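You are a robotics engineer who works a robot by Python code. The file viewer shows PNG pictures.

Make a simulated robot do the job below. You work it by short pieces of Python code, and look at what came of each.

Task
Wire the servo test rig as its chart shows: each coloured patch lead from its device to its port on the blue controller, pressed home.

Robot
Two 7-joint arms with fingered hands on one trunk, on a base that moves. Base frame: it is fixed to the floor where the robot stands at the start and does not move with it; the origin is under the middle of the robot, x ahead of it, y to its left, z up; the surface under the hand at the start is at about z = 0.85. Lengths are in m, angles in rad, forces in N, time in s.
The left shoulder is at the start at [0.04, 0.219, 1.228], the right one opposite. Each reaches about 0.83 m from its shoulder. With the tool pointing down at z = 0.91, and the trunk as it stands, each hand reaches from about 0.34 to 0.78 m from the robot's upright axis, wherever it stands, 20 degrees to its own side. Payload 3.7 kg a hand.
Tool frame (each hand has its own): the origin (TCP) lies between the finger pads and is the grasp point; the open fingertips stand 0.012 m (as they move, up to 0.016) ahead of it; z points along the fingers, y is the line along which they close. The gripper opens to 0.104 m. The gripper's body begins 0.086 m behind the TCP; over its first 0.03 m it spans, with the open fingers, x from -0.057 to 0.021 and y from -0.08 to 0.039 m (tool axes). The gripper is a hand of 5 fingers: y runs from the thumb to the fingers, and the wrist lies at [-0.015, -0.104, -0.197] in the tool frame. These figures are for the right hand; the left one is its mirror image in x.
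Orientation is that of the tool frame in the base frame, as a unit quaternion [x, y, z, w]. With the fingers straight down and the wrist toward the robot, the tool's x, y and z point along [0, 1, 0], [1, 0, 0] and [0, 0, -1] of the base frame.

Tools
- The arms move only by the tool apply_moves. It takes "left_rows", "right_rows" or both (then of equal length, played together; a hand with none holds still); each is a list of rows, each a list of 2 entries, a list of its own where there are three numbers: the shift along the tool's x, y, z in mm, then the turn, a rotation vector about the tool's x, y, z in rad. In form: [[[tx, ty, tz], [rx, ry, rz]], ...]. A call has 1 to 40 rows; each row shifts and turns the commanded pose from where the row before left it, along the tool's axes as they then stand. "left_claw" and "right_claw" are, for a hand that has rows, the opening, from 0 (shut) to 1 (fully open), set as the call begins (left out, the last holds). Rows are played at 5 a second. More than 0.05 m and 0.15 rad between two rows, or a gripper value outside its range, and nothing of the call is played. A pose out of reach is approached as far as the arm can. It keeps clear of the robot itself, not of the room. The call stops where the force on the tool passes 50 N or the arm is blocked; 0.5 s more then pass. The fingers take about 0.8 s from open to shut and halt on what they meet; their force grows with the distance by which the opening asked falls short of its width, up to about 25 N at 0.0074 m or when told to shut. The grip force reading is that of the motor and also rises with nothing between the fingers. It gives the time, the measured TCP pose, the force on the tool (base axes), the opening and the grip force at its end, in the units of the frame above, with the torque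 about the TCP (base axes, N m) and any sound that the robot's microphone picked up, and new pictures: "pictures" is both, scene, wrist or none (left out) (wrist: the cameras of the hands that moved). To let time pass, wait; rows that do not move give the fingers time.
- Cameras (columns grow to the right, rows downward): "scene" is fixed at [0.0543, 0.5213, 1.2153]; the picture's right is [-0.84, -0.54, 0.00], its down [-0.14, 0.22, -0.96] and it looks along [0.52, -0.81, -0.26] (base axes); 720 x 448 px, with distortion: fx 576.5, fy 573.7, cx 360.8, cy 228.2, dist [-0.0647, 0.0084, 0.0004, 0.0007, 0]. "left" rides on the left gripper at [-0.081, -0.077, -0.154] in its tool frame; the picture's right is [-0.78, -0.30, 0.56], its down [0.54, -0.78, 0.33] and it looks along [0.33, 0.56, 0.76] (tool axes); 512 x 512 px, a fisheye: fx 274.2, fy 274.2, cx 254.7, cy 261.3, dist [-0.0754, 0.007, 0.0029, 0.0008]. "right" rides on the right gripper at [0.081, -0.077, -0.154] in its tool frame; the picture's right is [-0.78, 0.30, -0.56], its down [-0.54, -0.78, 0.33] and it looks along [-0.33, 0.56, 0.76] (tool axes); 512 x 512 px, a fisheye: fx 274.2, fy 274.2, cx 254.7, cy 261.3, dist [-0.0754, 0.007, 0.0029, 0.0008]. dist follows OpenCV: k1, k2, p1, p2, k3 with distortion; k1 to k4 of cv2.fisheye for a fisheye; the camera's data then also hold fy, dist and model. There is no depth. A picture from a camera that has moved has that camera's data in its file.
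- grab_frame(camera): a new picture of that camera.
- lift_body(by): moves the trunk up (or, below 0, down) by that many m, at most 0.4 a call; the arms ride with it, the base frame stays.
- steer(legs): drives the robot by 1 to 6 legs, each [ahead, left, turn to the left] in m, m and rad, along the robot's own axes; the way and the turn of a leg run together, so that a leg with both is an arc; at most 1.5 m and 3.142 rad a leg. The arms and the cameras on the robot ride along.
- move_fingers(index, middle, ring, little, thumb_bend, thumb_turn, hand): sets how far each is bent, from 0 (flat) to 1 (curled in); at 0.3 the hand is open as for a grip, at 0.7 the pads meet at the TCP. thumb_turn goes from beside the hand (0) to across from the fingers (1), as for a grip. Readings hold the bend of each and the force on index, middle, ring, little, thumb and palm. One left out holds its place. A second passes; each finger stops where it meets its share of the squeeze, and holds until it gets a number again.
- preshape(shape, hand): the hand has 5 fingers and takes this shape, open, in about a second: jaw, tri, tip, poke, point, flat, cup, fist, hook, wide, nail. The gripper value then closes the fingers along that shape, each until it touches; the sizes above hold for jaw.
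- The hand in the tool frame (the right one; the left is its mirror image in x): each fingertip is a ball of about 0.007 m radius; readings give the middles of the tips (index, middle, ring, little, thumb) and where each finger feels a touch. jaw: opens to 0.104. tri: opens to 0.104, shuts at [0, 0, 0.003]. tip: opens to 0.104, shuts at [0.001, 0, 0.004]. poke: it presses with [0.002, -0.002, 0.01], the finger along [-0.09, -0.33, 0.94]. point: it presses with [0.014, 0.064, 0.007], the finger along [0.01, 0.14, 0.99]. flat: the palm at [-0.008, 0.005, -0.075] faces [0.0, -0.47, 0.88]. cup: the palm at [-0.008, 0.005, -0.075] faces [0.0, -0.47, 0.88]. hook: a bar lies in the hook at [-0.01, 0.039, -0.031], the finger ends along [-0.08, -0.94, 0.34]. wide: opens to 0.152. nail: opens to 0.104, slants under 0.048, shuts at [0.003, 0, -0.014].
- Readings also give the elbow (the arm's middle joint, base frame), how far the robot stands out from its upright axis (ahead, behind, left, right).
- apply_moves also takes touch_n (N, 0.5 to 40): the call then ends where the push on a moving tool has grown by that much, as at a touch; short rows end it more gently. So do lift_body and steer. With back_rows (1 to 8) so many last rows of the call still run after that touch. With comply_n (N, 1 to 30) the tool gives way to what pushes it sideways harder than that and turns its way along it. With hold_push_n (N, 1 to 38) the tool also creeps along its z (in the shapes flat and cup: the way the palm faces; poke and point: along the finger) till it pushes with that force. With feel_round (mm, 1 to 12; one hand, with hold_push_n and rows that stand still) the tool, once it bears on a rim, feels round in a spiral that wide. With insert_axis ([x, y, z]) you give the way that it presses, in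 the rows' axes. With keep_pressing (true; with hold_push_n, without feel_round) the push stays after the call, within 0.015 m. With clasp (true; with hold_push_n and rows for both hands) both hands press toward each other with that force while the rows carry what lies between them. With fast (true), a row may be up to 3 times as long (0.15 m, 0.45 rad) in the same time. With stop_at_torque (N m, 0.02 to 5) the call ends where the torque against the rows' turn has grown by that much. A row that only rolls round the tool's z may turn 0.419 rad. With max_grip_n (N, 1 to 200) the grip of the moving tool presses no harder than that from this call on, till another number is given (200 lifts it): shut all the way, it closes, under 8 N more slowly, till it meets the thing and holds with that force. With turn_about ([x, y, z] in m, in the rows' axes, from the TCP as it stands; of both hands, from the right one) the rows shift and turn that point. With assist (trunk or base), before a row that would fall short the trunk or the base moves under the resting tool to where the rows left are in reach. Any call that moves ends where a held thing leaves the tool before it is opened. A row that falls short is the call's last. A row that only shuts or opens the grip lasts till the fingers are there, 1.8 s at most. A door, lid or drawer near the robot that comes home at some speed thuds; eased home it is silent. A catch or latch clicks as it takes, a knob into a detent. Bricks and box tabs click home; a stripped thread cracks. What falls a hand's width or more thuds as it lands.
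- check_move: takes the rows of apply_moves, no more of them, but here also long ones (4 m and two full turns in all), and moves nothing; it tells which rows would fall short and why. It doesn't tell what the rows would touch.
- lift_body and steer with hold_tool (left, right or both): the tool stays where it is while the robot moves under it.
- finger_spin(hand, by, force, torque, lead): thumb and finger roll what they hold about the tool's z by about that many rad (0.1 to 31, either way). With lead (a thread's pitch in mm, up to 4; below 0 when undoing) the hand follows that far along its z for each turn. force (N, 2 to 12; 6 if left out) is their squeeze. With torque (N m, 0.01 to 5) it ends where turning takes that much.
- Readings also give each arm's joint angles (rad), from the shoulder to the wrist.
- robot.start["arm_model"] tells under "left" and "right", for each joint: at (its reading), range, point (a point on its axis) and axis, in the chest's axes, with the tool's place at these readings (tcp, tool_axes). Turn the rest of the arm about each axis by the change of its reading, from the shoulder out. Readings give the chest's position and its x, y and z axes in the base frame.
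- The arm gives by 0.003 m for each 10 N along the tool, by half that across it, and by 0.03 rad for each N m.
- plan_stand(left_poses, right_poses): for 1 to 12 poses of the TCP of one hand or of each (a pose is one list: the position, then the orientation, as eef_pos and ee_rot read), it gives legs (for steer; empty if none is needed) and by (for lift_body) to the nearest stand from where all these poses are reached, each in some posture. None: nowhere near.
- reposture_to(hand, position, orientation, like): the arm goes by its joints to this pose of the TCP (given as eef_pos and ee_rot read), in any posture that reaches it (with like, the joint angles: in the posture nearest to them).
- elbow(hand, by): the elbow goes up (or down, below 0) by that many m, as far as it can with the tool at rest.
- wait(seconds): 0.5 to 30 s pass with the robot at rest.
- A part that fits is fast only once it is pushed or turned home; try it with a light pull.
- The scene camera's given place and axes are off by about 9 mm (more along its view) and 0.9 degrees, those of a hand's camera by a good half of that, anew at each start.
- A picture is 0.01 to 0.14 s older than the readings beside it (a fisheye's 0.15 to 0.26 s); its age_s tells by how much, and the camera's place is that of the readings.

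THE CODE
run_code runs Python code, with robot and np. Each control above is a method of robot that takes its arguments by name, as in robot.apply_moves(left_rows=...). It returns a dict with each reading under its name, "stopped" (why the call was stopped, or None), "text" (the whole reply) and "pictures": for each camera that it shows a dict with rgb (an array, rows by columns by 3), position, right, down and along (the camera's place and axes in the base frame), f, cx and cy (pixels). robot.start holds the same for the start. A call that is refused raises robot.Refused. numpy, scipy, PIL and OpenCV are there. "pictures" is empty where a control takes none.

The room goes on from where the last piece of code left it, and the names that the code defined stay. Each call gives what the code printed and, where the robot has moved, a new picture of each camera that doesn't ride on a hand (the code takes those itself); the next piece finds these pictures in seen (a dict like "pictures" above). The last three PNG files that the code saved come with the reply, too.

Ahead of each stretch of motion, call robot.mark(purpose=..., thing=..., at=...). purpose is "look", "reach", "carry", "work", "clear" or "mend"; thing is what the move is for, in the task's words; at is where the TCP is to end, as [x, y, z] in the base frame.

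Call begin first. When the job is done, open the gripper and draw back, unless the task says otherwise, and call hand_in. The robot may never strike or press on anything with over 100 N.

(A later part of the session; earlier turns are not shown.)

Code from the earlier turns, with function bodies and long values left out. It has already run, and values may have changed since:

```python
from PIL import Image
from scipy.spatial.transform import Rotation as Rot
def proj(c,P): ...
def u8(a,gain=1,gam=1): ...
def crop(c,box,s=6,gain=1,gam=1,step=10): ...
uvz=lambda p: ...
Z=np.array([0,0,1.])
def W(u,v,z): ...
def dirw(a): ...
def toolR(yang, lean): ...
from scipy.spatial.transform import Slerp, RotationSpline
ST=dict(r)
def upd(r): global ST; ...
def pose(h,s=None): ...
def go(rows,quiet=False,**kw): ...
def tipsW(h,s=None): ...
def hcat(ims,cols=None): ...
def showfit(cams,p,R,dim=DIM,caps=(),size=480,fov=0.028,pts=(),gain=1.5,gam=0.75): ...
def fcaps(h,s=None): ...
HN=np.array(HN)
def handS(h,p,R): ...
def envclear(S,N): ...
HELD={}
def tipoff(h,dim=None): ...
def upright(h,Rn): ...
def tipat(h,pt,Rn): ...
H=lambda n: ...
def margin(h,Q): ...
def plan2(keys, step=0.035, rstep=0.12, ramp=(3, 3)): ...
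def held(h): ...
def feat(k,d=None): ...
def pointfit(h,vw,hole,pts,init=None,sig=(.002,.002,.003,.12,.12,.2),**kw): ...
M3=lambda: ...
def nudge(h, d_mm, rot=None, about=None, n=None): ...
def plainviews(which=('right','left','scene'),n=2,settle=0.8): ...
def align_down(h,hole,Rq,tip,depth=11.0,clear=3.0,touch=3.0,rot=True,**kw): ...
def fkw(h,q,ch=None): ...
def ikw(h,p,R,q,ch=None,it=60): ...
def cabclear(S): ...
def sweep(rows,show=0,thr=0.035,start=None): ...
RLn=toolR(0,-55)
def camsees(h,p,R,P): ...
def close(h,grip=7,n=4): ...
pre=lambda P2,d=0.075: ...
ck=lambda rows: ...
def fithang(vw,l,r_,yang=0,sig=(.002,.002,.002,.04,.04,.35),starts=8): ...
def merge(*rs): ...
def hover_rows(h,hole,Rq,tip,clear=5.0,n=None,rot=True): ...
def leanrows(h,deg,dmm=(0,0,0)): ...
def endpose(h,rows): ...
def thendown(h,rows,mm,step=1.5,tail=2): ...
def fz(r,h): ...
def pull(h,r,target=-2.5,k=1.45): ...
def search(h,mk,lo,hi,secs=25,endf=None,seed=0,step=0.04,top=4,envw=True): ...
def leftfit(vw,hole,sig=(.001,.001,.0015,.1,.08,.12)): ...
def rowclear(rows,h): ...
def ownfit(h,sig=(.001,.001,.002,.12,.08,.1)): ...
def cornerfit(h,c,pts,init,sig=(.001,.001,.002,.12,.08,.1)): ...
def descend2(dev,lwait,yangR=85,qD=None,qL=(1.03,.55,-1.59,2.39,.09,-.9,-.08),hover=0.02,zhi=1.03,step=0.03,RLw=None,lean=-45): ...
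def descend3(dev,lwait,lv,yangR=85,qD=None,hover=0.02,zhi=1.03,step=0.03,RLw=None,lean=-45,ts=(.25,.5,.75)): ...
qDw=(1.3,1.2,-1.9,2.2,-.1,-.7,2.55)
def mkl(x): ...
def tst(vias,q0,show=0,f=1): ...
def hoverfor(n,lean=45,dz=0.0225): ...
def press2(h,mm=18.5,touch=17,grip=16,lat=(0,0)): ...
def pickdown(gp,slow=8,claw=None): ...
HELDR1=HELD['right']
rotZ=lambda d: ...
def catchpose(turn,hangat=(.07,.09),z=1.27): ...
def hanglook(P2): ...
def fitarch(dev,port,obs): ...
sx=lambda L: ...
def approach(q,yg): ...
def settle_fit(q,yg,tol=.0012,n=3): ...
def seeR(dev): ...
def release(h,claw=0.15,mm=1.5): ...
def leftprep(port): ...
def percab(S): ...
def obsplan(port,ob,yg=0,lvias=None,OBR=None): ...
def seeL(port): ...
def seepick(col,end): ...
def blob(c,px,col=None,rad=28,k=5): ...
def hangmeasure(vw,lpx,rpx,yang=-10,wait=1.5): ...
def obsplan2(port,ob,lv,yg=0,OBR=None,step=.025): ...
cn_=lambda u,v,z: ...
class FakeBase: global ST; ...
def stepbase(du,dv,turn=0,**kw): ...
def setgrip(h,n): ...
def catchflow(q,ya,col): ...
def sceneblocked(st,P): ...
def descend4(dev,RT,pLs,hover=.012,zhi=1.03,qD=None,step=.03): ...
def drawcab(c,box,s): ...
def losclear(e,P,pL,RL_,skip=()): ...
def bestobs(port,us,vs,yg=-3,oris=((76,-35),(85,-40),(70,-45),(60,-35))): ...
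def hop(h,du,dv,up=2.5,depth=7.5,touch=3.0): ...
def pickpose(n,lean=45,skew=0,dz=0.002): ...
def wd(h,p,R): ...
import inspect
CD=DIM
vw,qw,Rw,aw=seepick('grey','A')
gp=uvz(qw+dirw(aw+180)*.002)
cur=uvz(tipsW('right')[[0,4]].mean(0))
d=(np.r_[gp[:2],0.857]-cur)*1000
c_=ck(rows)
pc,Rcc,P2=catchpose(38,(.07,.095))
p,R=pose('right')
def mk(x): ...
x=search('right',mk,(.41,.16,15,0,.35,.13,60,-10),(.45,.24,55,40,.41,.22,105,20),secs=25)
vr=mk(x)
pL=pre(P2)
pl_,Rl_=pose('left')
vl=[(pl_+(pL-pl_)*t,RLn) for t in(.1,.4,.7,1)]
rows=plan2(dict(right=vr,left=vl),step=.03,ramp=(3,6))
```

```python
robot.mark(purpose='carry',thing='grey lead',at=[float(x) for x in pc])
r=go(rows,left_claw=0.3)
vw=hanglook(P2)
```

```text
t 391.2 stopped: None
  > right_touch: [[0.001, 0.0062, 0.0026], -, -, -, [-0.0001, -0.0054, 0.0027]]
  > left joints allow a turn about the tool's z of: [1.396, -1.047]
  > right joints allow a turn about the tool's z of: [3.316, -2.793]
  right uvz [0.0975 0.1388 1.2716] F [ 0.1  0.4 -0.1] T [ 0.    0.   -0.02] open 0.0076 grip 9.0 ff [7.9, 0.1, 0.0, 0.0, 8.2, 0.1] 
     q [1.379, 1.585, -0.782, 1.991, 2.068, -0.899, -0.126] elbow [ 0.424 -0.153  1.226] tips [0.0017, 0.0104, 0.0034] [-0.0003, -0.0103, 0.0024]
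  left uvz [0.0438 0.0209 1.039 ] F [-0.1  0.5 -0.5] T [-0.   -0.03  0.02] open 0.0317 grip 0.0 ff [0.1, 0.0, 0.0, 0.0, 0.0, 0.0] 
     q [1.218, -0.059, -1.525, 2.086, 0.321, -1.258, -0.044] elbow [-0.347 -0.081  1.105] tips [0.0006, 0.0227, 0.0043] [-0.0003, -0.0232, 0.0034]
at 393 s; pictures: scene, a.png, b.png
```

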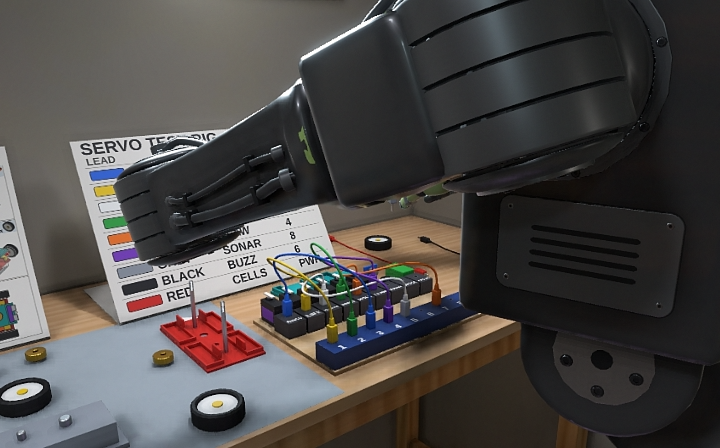

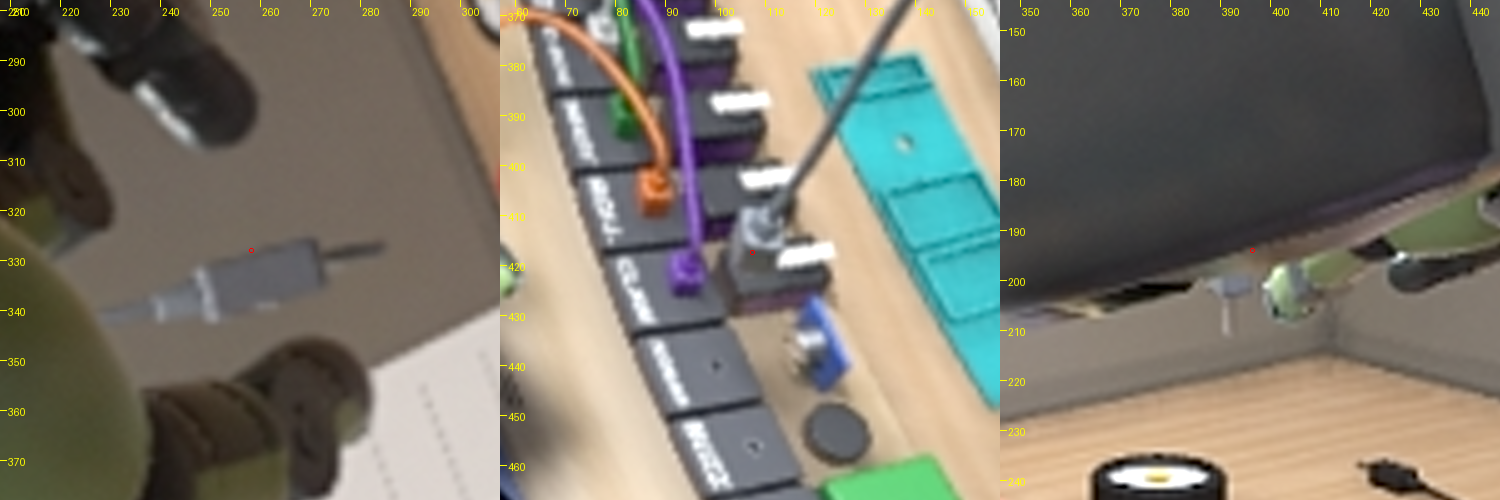

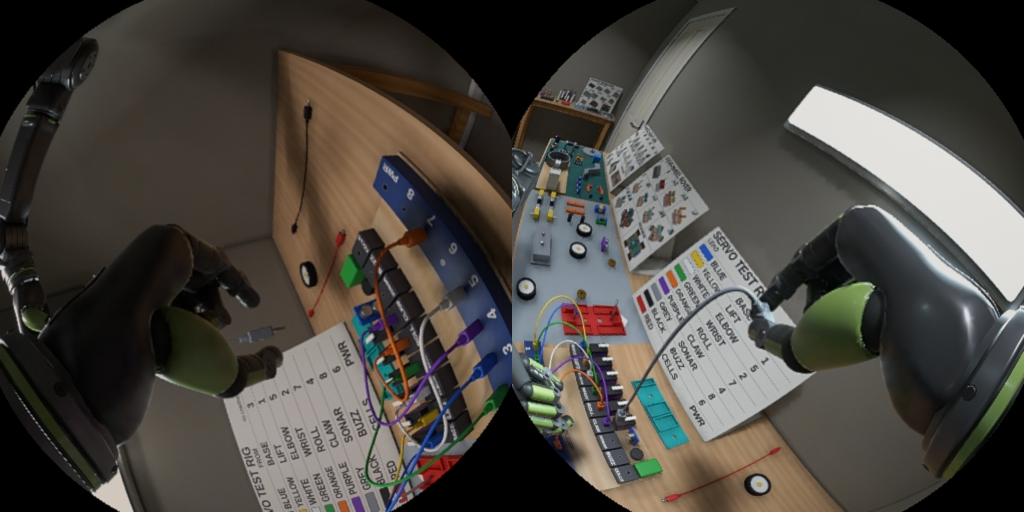

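```python
upd(robot.wait(seconds=1.5)); vw=plainviews(('left','right'),settle=1.0)
for k in vw: vw[k]['caps']=[]
q,Rq,ya=fithang(vw,np.array([260.,333.5]),np.array([108.,415.5]),yang=-10,sig=(.003,.003,.002,.03,.03,.3),starts=14)
```

```text
tri [0.0661 0.0975 1.0315] [array([ 0.1, -1. ]), array([ 0. , -0.7])] fit [0.0659 0.0995 1.0304] axis [ 0.   -0.01 -1.  ] yang -7 score -168
at 394 s; pictures: scene, a.png
```

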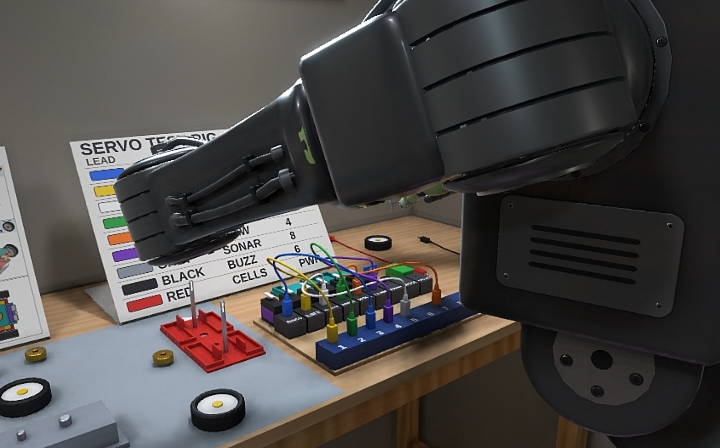

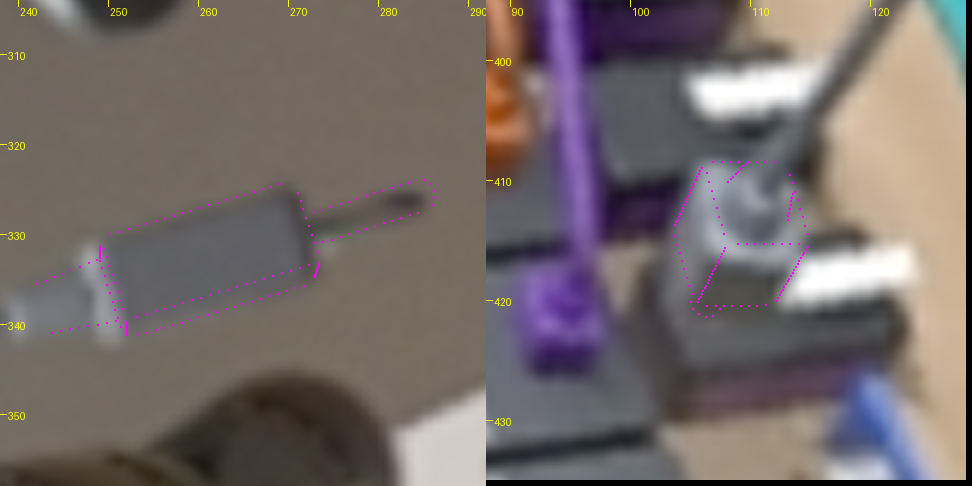

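```python
q=W(0.066,0.0985,1.031)
c=catchflow(q,ya,'grey')
```

```text
every row is in reach
fit [0.0659 0.0987 1.0311] axis [ 0.01  0.05 -1.  ] yang -23 score -188 pinch [0.0628 0.0804 1.035 ]
left open 0.0075 ff [4.8, 0.1, 0.0, 0.0, 4.7, 0.0] tips [-0.001, 0.0125, 0.0043] [0.0006, -0.0088, 0.0034] F [0.15, -0.12, 0.11] ['left_touch: [[-0.0006, 0.0076, 0.0036], -, -, -, [-0.0003, -0.0028, 0.0034]]']
left holds [-2.2  0.8  5.5] [-0.84 -0.08  0.53] y [-0.02  0.99  0.12] score -130
t 399.3 stopped: None
  > left_mean force: [0.15, -0.12, 0.11]
  > left_touch: [[-0.0006, 0.0076, 0.0036], -, -, -, [-0.0003, -0.0028, 0.0034]]
  > right_mean force: [-0.03, 0.23, -0.22]
  > right_touch: [[0.0013, 0.0067, 0.003], -, -, -, [0.0002, -0.0047, 0.0027]]
  > left joints allow a turn about the tool's z of: [1.396, -1.047]
  left uvz [0.066  0.0977 1.0348] F [-0.6  0.   0. ] T [ 0.    0.03 -0.04] open 0.0075 grip 5.2 ff [4.8, 0.1, 0.0, 0.0, 4.7, 0.0] 
     q [1.433, 0.03, -1.607, 1.726, 0.918, -0.531, -0.593] elbow [-0.375 -0.069  1.172] tips [-0.001, 0.0125, 0.0043] [0.0006, -0.0088, 0.0034]
at 399 s; pictures: scene, b.png, a.png, c.png
```

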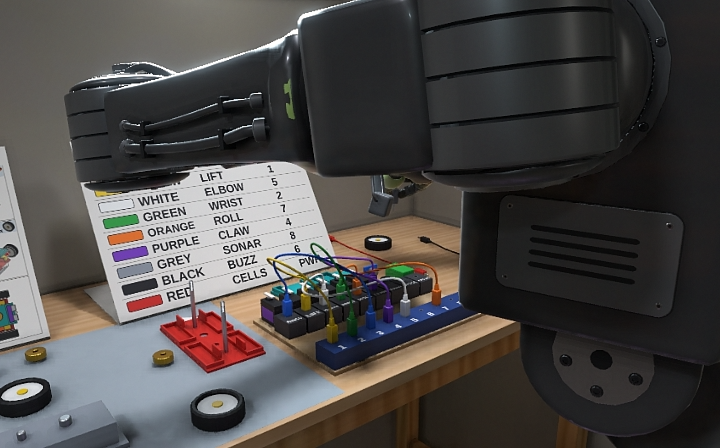

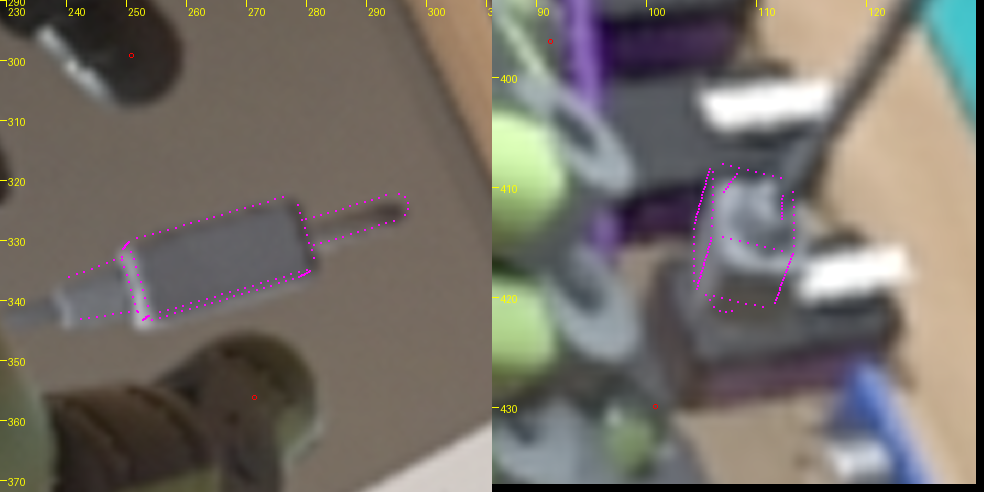

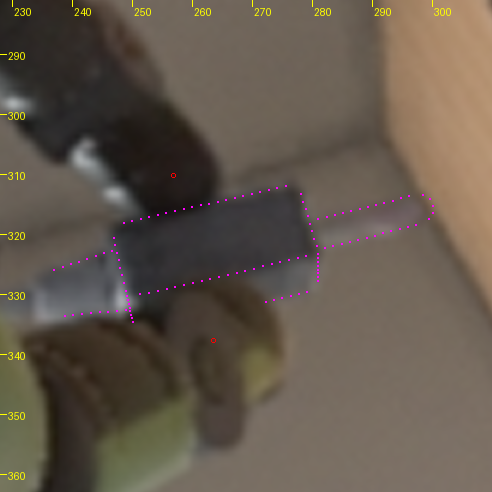

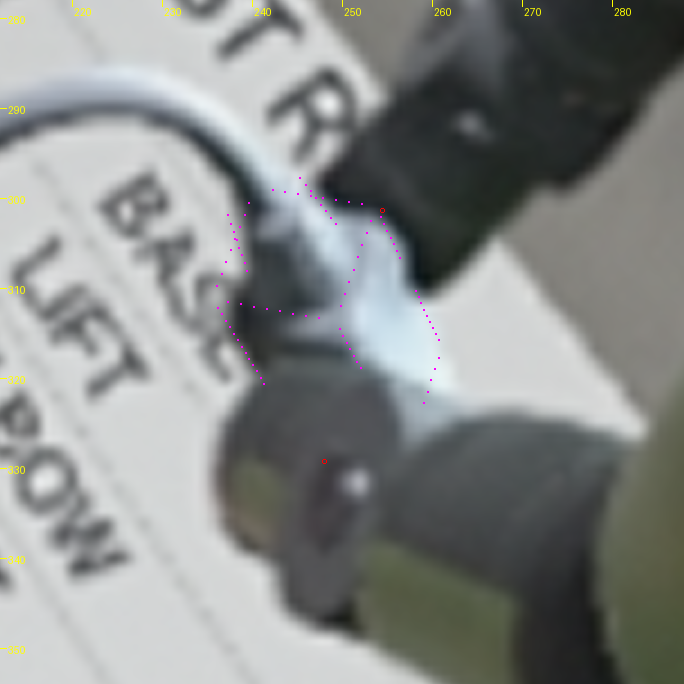

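```python
qh,Rh=held('right')
for f in[(1,-1,-1),(1,1,-1),(-1,1,-1),(-1,-1,-1),(1,-1,1),(1,1,1),'boot','tip','neck']: print(f,np.round(proj(c,qh+Rh@feat(f)),1))
crop(c,(228,285,273,335),20,gain=0.95,step=5).save('a.png')
```

```text
(1, -1, -1) [253.8 301.1]
(1, 1, -1) [249.3 313.7]
(-1, 1, -1) [235.7 311.3]
(-1, -1, -1) [240.5 299. ]
(1, -1, 1) [261.1 316.5]
(1, 1, 1) [257.1 328.3]
boot [240.8 298.6]
tip [257.3 329.3]
neck [253.  321.4]
at 399 s; pictures: a.png
```

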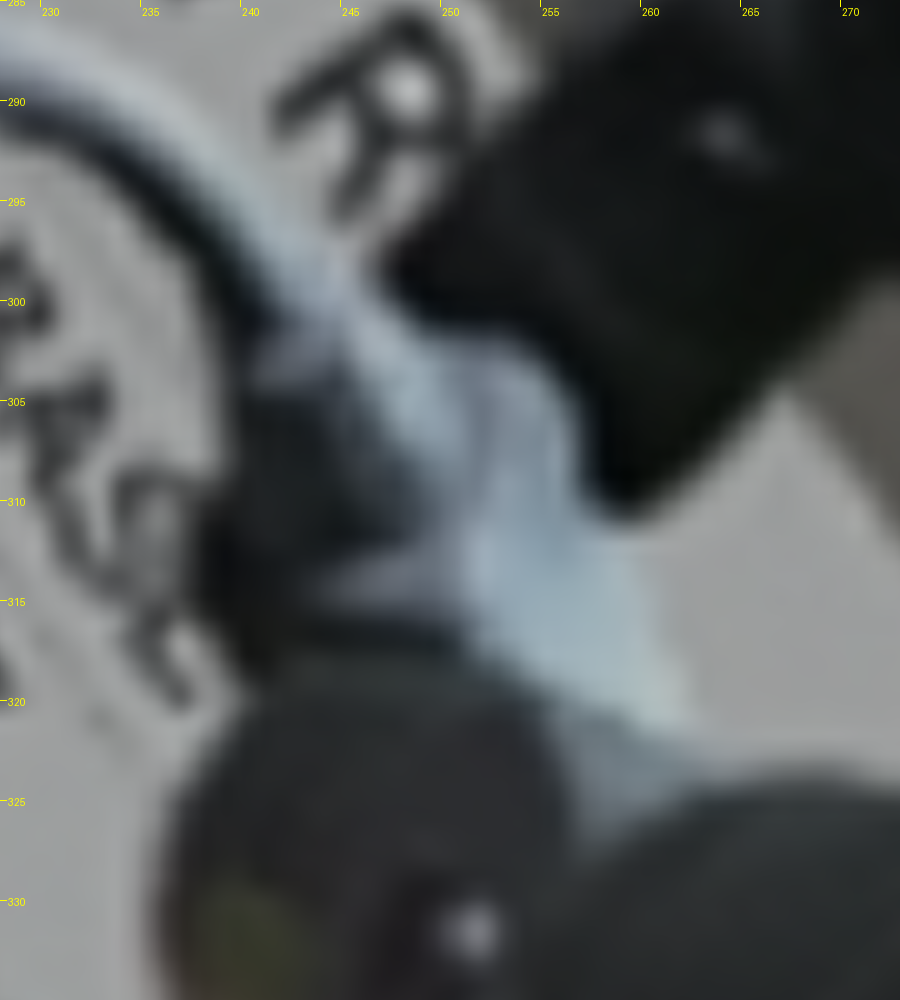

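```python
im=cornerfit('right',c,[((1,-1,-1),(255.3,302.8)),((1,1,-1),(251,315.7)),((-1,1,-1),(237.5,313.3)),((1,-1,1),(261.0,317.5)),('boot',(242.8,301.3))],HELD['right'],sig=(.001,.0007,.001,.08,.2,.06)); hcat(im).save('a.png')
print('lean',np.degrees(np.arccos(HELD['right'][1][2,2])))
dev='D7'; port='C8'; print(uvz(H(dev)),uvz(H(port)))
for yg in(66,72,78,85,95):
    pT,RT=tipat('right',H(dev)-Z*.015,toolR(yg,-45)); S=handS('right',pT,RT)
    q_,ok=ikw('right',pT,RT,qDw)
    print(yg,ok,np.round(q_,2),np.round(uvz(fkw('right',q_)[2][3]),2),envclear(S,HN)[:4],cabclear(S),np.round(camsees('right',pT,RT,H(dev))))
print(uvz(pose('left')[0]),ST['left_joint angles'])
```

```text
[-0.   0.1  0.1  0.1 -0.3 -0.1  0.1 -0.2  0.1 -0.3] right holds [0.6 0.3 5.2] [-0.73  0.02  0.68] y [-0.03 -1.    0.  ]
lean 46.95977103038612
[0.0641 0.1083 0.8798] [ 0.0962 -0.      0.8799]
66 True [ 1.07  1.43 -1.9   2.3  -0.32 -0.83  2.85] [ 0.41 -0.12  1.18] [(0.004, 'dev', 'index'), (0.011, 'sonar', 'index'), (0.017, 'bat', 'ring'), (0.024, 'servo', 'index')] (0.022, 'purple', np.int64(13)) [253. 319.]
72 True [ 1.11  1.46 -1.92  2.26 -0.34 -0.67  2.82] [ 0.41 -0.13  1.18] [(0.004, 'dev', 'index'), (0.008, 'sonar', 'index'), (0.013, 'bat', 'ring'), (0.023, 'servo', 'index')] (0.023, 'purple', np.int64(13)) [253. 319.]
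78 True [ 1.14  1.49 -1.93  2.21 -0.36 -0.51  2.79] [ 0.41 -0.13  1.19] [(0.004, 'dev', 'index'), (0.006, 'sonar', 'index'), (0.009, 'bat', 'little'), (0.022, 'servo', 'index')] (0.024, 'purple', np.int64(13)) [253. 319.]
85 True [ 1.19  1.5  -1.94  2.14 -0.39 -0.32  2.76] [ 0.41 -0.13  1.19] [(0.003, 'sonar', 'index'), (0.004, 'bat', 'little'), (0.004, 'dev', 'index'), (0.021, 'servo', 'index')] (0.026, 'purple', np.int64(13)) [253. 319.]
95 True [ 1.11  1.5  -1.81  2.04 -0.39 -0.07  2.69] [ 0.41 -0.13  1.19] [(0.001, 'sonar', 'index'), (0.004, 'bat', 'little'), (0.004, 'dev', 'index'), (0.02, 'servo', 'index')] (0.025, 'purple', np.int64(0)) [253. 319.]
[0.066  0.0977 1.0348] [1.433, 0.03, -1.607, 1.726, 0.918, -0.531, -0.593]
at 399 s; pictures: a.png
```

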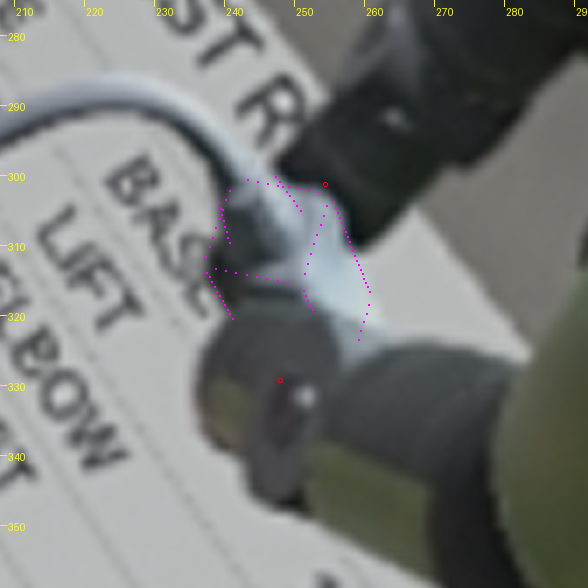

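```python
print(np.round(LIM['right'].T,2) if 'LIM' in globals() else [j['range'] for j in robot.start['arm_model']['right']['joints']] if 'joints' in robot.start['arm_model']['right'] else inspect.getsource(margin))
pl_,Rl_=pose('left')
for lw,ylw in[(W(.015,-.03,.965),-8),(W(.03,-.025,.97),-10)]:
    RLw=upright('left',toolR(ylw,-55)); pL=lw-RLw@tipoff('left'); sl=Slerp([0,1],Rot.from_matrix([Rl_,RLw]))
    lv=[(W(.05,.07,1.04),sl(.3).as_matrix()),(W(.035,.03,1.04),sl(.6).as_matrix()),(W(uvz(pL)[0]+.005,uvz(pL)[1]+.015,1.035),sl(.9).as_matrix())]
    rows=descend3(dev,lw,lv,yangR=70,qD=qDw,hover=.012,RLw=RLw); st=sweep(rows,show=6); print(ck(rows))
    print('left cam sees',camsees('left',*st['left'][:2],H(dev)),'scene',sceneblocked(st,H(dev)+Z*.01))
```

```text
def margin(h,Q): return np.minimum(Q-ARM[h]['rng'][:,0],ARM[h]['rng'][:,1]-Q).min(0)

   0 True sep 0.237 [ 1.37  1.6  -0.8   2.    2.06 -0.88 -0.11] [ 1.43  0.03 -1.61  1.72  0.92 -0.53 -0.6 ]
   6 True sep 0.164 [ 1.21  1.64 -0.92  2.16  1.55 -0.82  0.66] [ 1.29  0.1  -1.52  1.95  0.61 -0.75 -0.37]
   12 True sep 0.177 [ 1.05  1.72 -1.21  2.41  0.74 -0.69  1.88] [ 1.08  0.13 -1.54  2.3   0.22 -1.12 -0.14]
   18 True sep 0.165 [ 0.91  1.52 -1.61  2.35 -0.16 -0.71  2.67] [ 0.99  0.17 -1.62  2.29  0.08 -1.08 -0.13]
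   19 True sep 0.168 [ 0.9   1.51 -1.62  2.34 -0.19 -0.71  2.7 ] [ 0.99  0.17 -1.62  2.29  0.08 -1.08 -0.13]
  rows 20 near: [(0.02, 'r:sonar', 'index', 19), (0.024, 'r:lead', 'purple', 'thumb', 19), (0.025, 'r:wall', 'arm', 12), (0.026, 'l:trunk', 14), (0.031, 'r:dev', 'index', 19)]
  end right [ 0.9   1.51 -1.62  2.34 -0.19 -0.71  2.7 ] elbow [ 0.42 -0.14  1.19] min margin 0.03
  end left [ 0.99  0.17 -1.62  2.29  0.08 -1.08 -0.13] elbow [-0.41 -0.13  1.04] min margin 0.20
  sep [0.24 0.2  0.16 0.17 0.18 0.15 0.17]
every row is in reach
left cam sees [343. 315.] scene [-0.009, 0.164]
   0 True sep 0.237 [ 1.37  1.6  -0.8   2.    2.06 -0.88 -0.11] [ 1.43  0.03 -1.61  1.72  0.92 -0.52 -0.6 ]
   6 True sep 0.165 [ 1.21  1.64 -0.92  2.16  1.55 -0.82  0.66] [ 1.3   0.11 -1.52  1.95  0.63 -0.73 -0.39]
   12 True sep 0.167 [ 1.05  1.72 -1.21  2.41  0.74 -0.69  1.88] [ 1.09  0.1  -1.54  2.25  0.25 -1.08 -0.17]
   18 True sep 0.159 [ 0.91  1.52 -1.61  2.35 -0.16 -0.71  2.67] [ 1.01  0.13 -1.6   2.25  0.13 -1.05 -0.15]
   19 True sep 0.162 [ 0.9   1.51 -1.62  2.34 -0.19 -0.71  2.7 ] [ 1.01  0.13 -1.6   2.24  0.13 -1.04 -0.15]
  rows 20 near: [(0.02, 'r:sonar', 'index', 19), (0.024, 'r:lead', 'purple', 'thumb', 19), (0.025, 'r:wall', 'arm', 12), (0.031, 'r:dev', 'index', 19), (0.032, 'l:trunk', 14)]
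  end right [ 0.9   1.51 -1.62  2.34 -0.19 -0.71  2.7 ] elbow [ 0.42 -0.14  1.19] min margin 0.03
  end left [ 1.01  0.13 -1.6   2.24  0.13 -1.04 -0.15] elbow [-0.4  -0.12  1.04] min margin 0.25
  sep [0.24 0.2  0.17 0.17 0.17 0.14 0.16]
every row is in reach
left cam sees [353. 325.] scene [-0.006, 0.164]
at 399 s; pictures: scene
```

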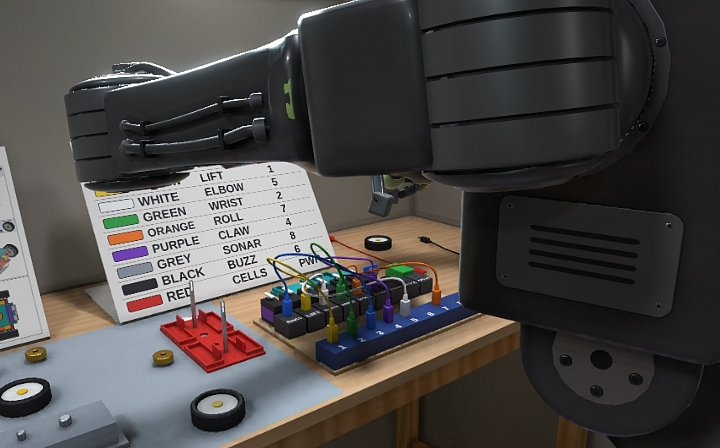

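```python
robot.mark(purpose='carry',thing='grey lead to SONAR',at=[float(x) for x in tipat('right',H(dev)-Z*.015,toolR(70,-45))[0]])
r=go(rows)
vw,q,Rq,tip=seeR(dev)
hcat([Image.fromarray(u8(vw[k]['rgb'])) for k in('right','left')]).save('c.png')
```

```text
t 403.8 stopped: None
  > left_touch: [[-0.0015, 0.0075, 0.0033], -, -, -, [0.0004, -0.0036, 0.0031]]
  > right_touch: [[0.0011, 0.0058, 0.003], -, -, -, [0.0003, -0.0059, 0.0036]]
  > left joints allow a turn about the tool's z of: [1.745, -0.698]
  > right joints allow a turn about the tool's z of: [1.571, -0.524]
  right uvz [0.0678 0.1086 0.9205] F [-0.  -0.3 -0.5] T [ 0.   -0.01 -0.02] open 0.0076 grip 9.1 ff [7.8, 0.0, 0.0, 0.0, 7.9, 0.0] 
     q [0.867, 1.515, -1.585, 2.346, -0.176, -0.717, 2.679] elbow [ 0.417 -0.141  1.19 ] tips [0.0017, 0.0104, 0.0034] [-0.0003, -0.0103, 0.0024]
  left uvz [ 0.0294 -0.0303  1.0012] F [ 0.2 -0.1  0.1] T [-0.04  0.02 -0.03] open 0.0075 grip 5.1 ff [4.7, 0.0, 0.0, 0.0, 4.7, 0.1] 
     q [1.011, 0.131, -1.606, 2.255, 0.12, -1.052, -0.147] elbow [-0.395 -0.124  1.045] tips [-0.001, 0.0125, 0.0043] [0.0006, -0.0088, 0.0034]
  cam [-1.8 -0.3  1.3  0.8 -0.3  1.4] C5(0.86 2.4,1.8 r0.1) C6(0.93 2.8,1.8 r0.1) C7(0.90 3.1,1.6 r0.2) C8(0.98 3.2,1.1 r0.0) C9(0.98 3.1,0.7 r0.0) D3(0.97 1.2,1.2 r0.1) D4(0.95 1.7,1.3 r0.1) D5(0.93 1.7,1.3 r0.2) D6(0.94 2.3,1.2 r0.0)
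  cam [-0.1  0.5 -0.5  0.6 -0.6  1.6] C5(0.97 0.2,-0.9 r0.1) C6(0.99 -0.0,-0.8 r0.1) C7(0.99 -0.0,-0.7 r0.1) C8(0.99 -0.0,-0.5 r0.0) C9(0.98 -0.1,-0.4 r0.1) D3(0.83 0.5,-0.3 r0.4) D4(0.98 0.4,-0.8 r0.2) D5(0.97 0.3,-0.8 r0.1) D6(0.87 0.2,-0.8 r0.2) D7(0.84 0.6,0.2 r0.8) D8(0.86 0.4,0.2 r0.7)
right axis [ 0.005 -0.002 -1.   ] | tip-hole mm [-0.4  1.1 11.6] | in tool [0.6 0.3 5.2] [-0.73  0.02  0.68] y [-0.03 -1.    0.  ]
at 404 s; pictures: scene, a.png, b.png, c.png
```

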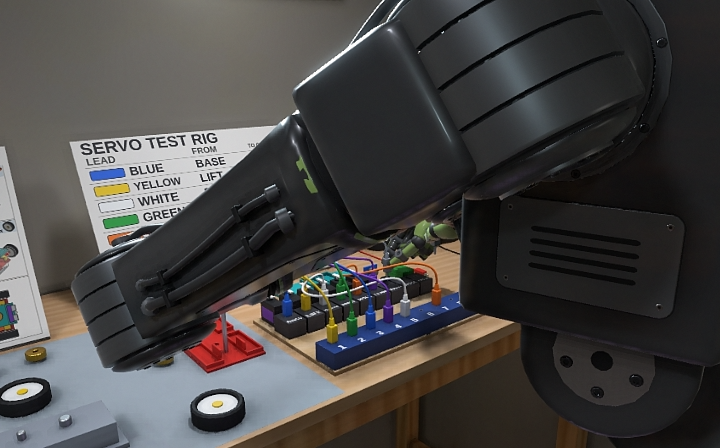

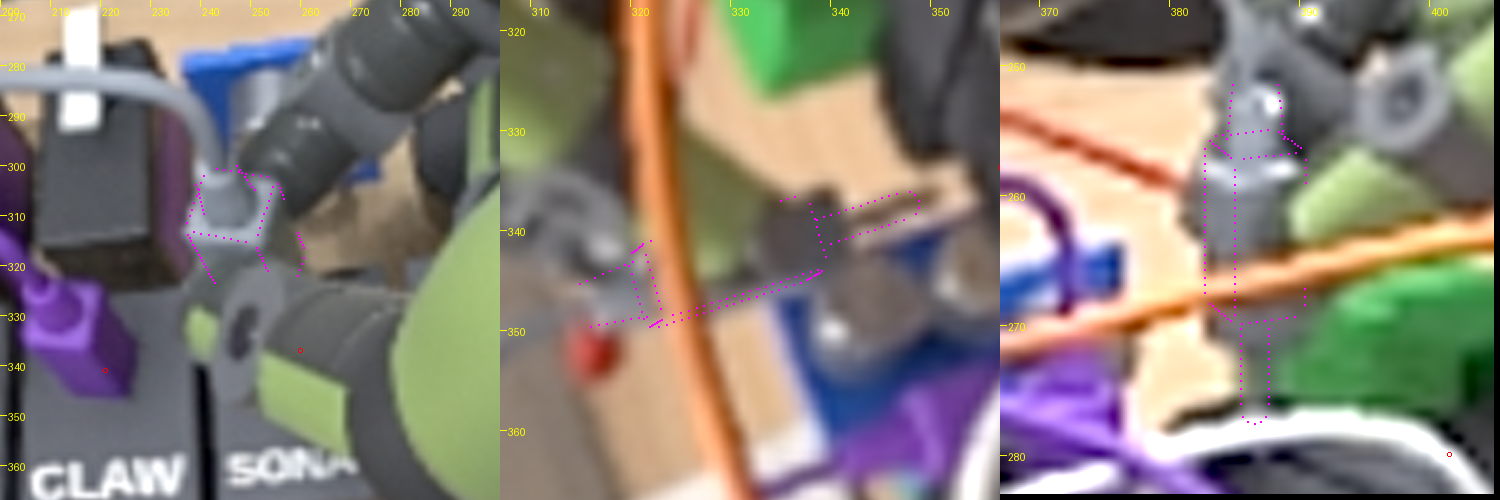

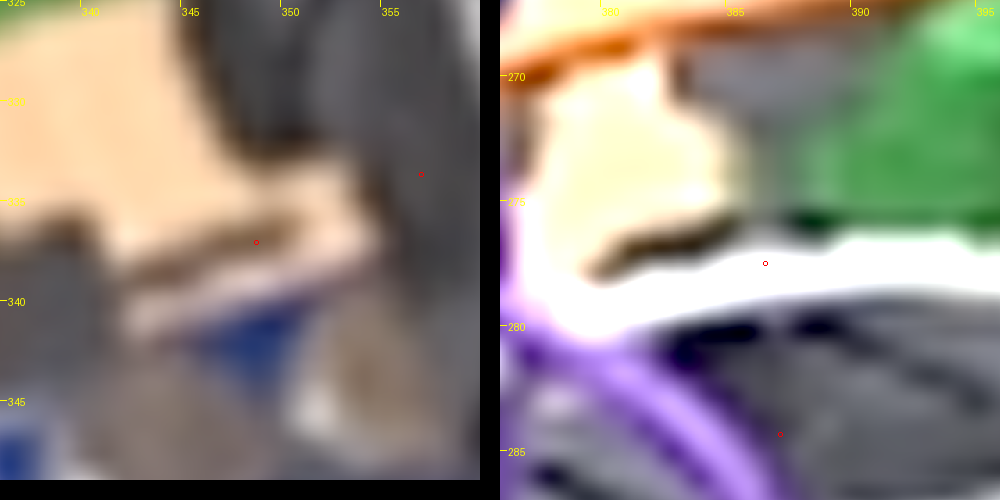

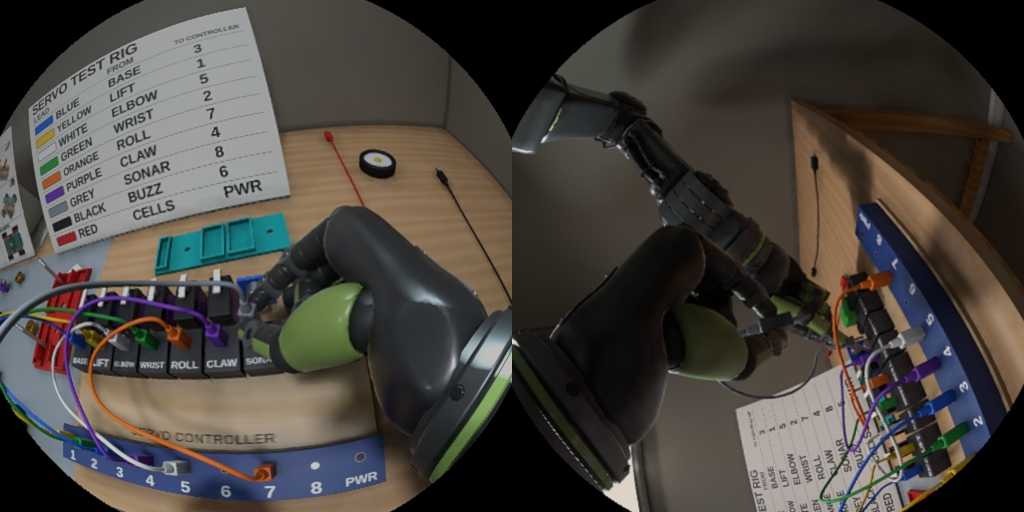

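```python
q,Rq,tip=pointfit('right',vw,dev,[('left','tip',(350.0,336.5),.5),('left','neck',(341.0,339.6),.5),('scene','neck',(386.9,270.5),.5),('right',(1,-1,-1),(255.3,302.8),.7),('right',(1,1,-1),(251,315.7),.7),('right',(-1,1,-1),(237.5,313.3),.7)],sig=(.002,.002,.002,.05,.05,.05),save=None,store=False)
robot.mark(purpose='work',thing='grey plug into SONAR',at=[float(x) for x in tipat('right',H(dev)-Z*.015,toolR(70,-45))[0]])
r=align_down('right',dev,Rq,tip,depth=8,rot=False)
```

```text
resid [('l', 'tip', [(-0.1), (-0.1)]), ('l', 'neck', [(-0.7), (0.4)]), ('s', 'neck', [(-0.4), (0.2)]), ('r', (1, -1, -1), [(0.0), (0.5)]), ('r', (1, 1, -1), [(0.1), (-0.1)]), ('r', (-1, 1, -1), [(0.1), (0.1)])]
right axis [ 0.031 -0.061 -0.998] | tip-hole mm [0.1 0.6 8.4] | in tool [-1.4  1.2  7.9] [-0.76 -0.02  0.65] y [ 0.01 -1.   -0.03]
t 406.2 stopped: stopped in row 9 (right hand): the force on the tool changed by as much as was asked; the commanded pose now lies on the row's line, as far along as the tool got
  > left_touch: [[-0.0011, 0.0074, 0.0036], -, -, -, [-0.0002, -0.0031, 0.0027]]
  > right_touch: [[-0.0004, 0.0063, 0.0036], -, -, -, [-0.0013, -0.0041, 0.0028]]
  > right joints allow a turn about the tool's z of: [1.571, -0.524]
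  > stopped in row 9 (right hand): the force on the tool changed by as much as was asked; the commanded pose now lies on the row's line, as far along as the tool got
  right uvz [0.0689 0.1067 0.9106] F [0.2 0.4 0.5] T [ 0.02  0.03 -0.02] open 0.0065 grip 15.2 ff [14.5, 0.0, 0.0, 0.1, 14.3, 0.1] 
     q [0.845, 1.496, -1.593, 2.325, -0.223, -0.721, 2.712] elbow [ 0.414 -0.137  1.184] tips [0.0017, 0.0104, 0.0034] [-0.0014, -0.0096, 0.002]
tip now (by arm) mm [-0.4  0.7 -2. ]
at 406 s; pictures: scene
```

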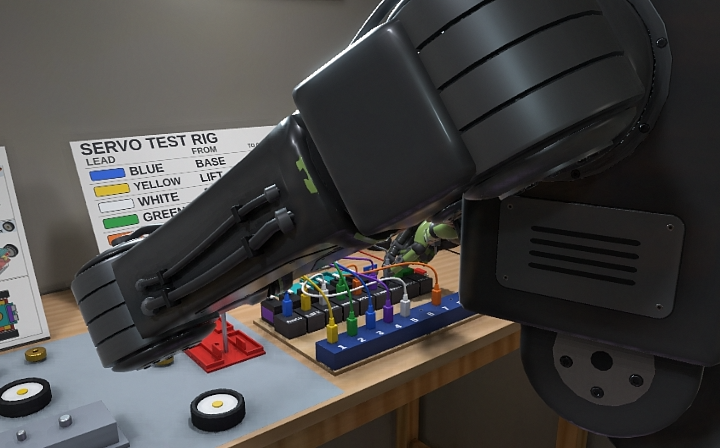

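```python
vw,q,Rq,tip=seeR(dev)
hcat([crop(vw['left'],(325,318,375,358),18,gain=1.3,step=5),crop(vw['right'],(225,285,275,335),14,gain=1.0,step=5)]).save('c.png')
print(proj(vw['left'],H(dev)),proj(vw['scene'],H(dev)))
```

```text
cam [-0.8  0.1  1.2  0.1  0.5  1.6] C5(0.89 1.2,1.3 r0.3) C6(0.93 1.4,1.3 r0.1) C7(0.91 1.7,1.2 r0.2) C8(0.98 1.8,0.8 r0.1) C9(0.98 1.8,0.6 r0.1) D3(0.95 -0.1,0.6 r0.3) D4(0.95 0.7,0.7 r0.3) D5(0.93 0.3,0.7 r0.3) D6(0.94 0.8,0.4 r0.1)
  cam [-0.4  0.3 -0.8  0.5 -0.5  1.8] C5(0.97 0.1,-0.8 r0.0) C6(0.99 -0.1,-0.6 r0.1) C7(0.99 0.0,-0.5 r0.1) C8(0.99 0.1,-0.2 r0.0) C9(0.98 0.0,-0.1 r0.1) D3(0.81 0.5,-0.7 r0.1) D4(0.98 0.4,-0.8 r0.1) D5(0.97 0.4,-0.7 r0.1) D6(0.87 0.2,-0.8 r0.3) D7(0.77 0.5,0.0 r0.5) D8(0.82 0.5,0.2 r0.6)
right axis [ 0.005 -0.001 -1.   ] | tip-hole mm [ 0.6 -0.   1. ] | in tool [0.6 0.3 5.2] [-0.73  0.02  0.68] y [-0.03 -1.    0.  ]
[357.1146 333.6211] [387.2229 284.3764]
at 406 s; pictures: a.png, b.png, c.png
```

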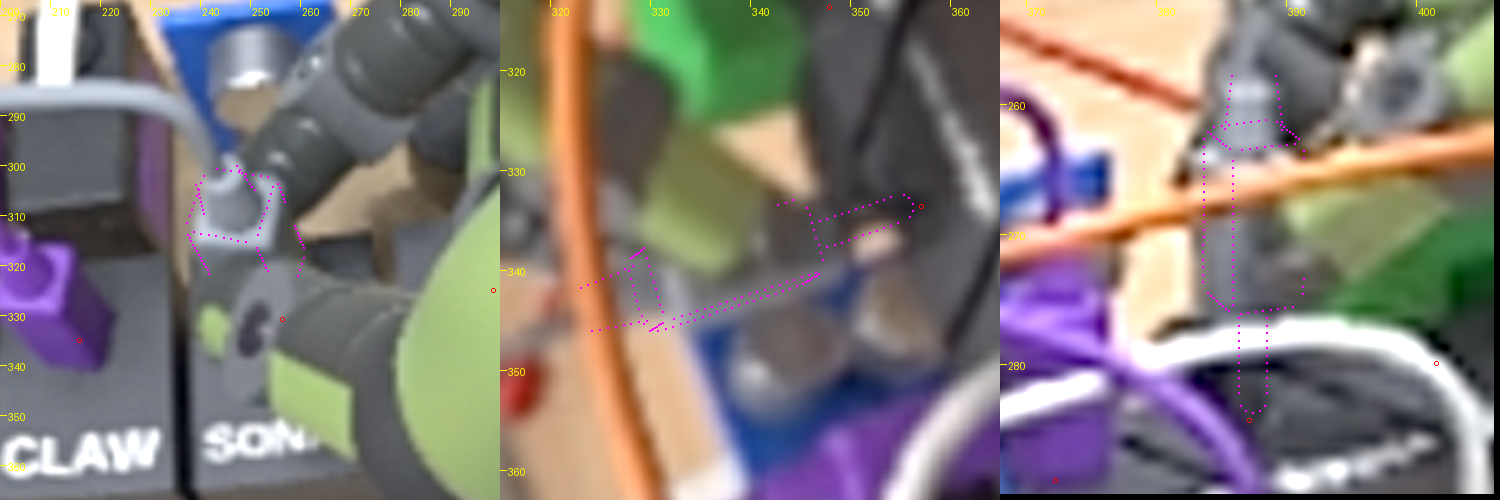

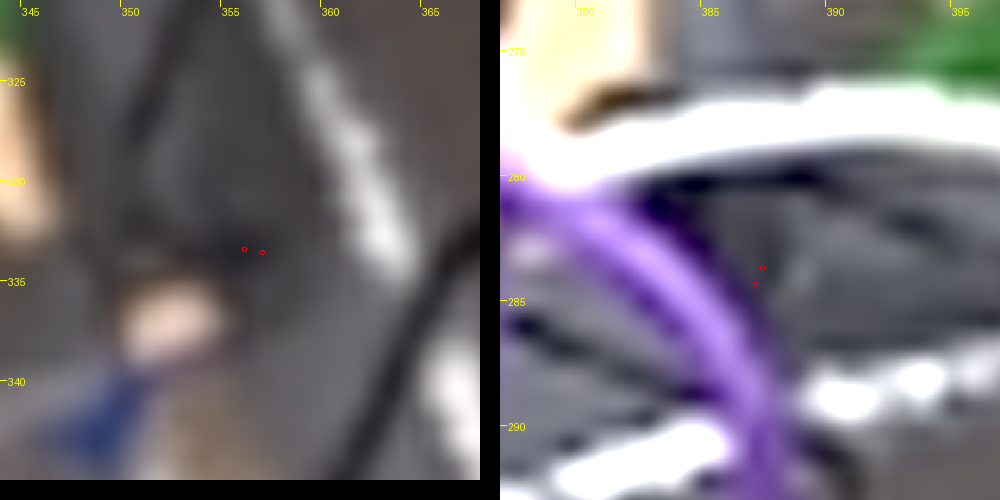

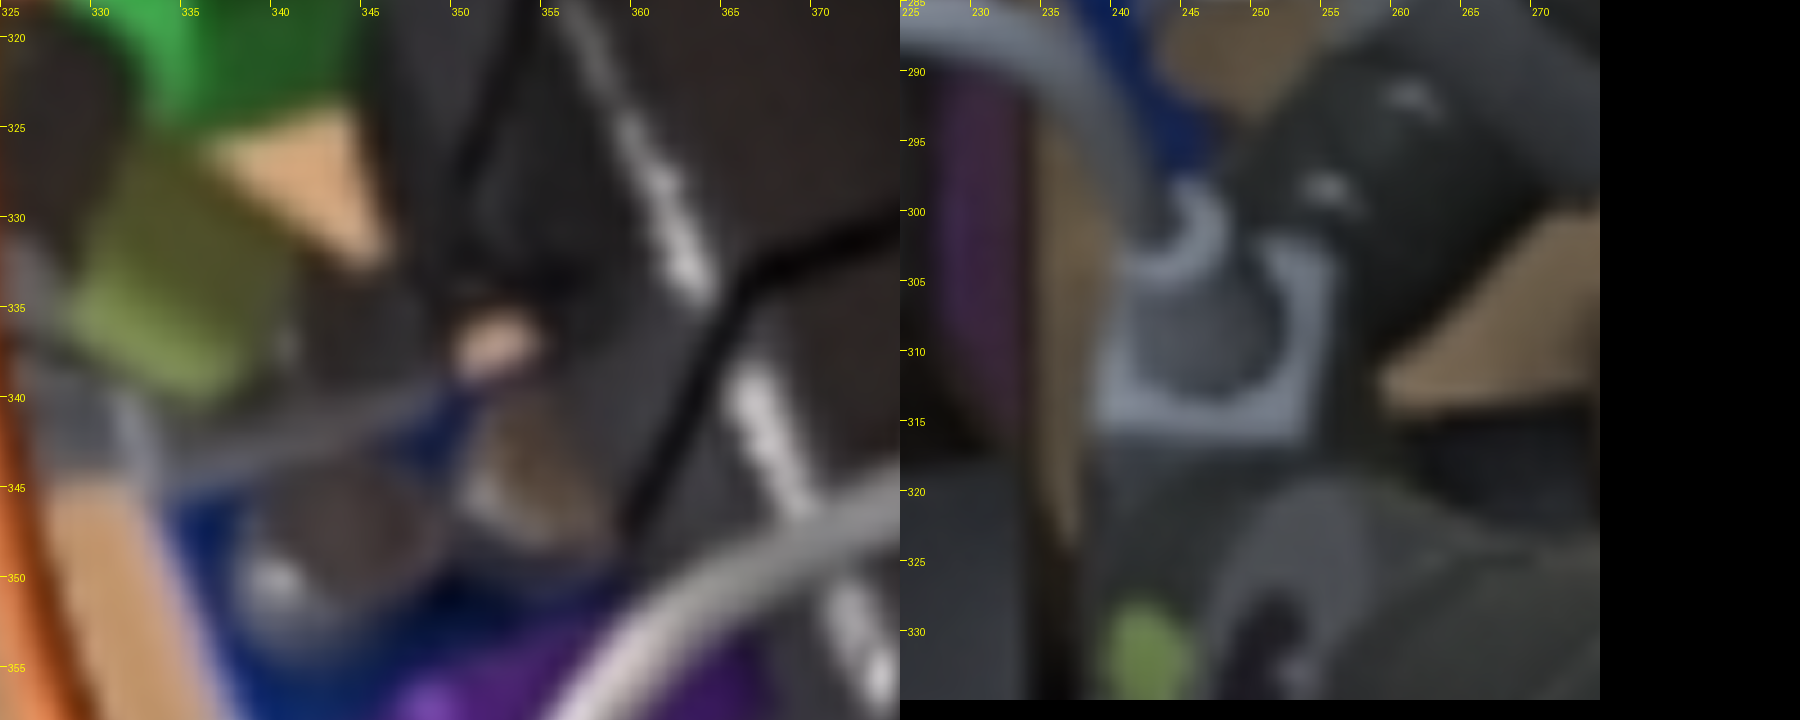

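```python
r=press2('right',19,17,20)
if 'snap' in r['text']: r=pull('right',r,k=1.4)
vw=plainviews()
hcat([crop(vw['left'],(325,312,380,362),14,gain=1.5,step=5),crop(vw['right'],(205,275,285,355),9,gain=1.1,step=10)]).save('c.png')
crop(vw['scene'],(355,250,420,300),16,gain=1.3,step=5).save('a.png')
```

```text
t 409.7 stopped: None
  > left_mean force: [-0.09, -0.21, -0.16]
  > left_touch: [[-0.0008, 0.0086, 0.0042], -, -, -, [-0.0007, -0.0025, 0.0023]]
  > right_mean force: [-1.18, -1.87, 9.79]
  > right_touch: [[0.0022, 0.0061, 0.0026], -, -, -, [0.0017, -0.0044, 0.0025]]
  > right joints allow a turn about the tool's z of: [1.571, -0.349]
  > heard: snap
  right uvz [0.0698 0.1059 0.8966] F [ 2.9 -2.   9.7] T [ 0.03 -0.   -0.01] open 0.0073 grip 20.0 ff [20.9, 0.1, 0.0, 0.0, 21.0, 0.0] 
     q [0.806, 1.466, -1.602, 2.288, -0.302, -0.723, 2.768] elbow [ 0.412 -0.132  1.175] tips [0.002, 0.0099, 0.0034] [0.0023, -0.0091, 0.0032]
went [  0.6   0.  -14.2]
  from 9.8 N up 8.8: force [-0.63, 0.03, -3.93] rose 2.3 []
at 411 s; pictures: scene, c.png, a.png
```

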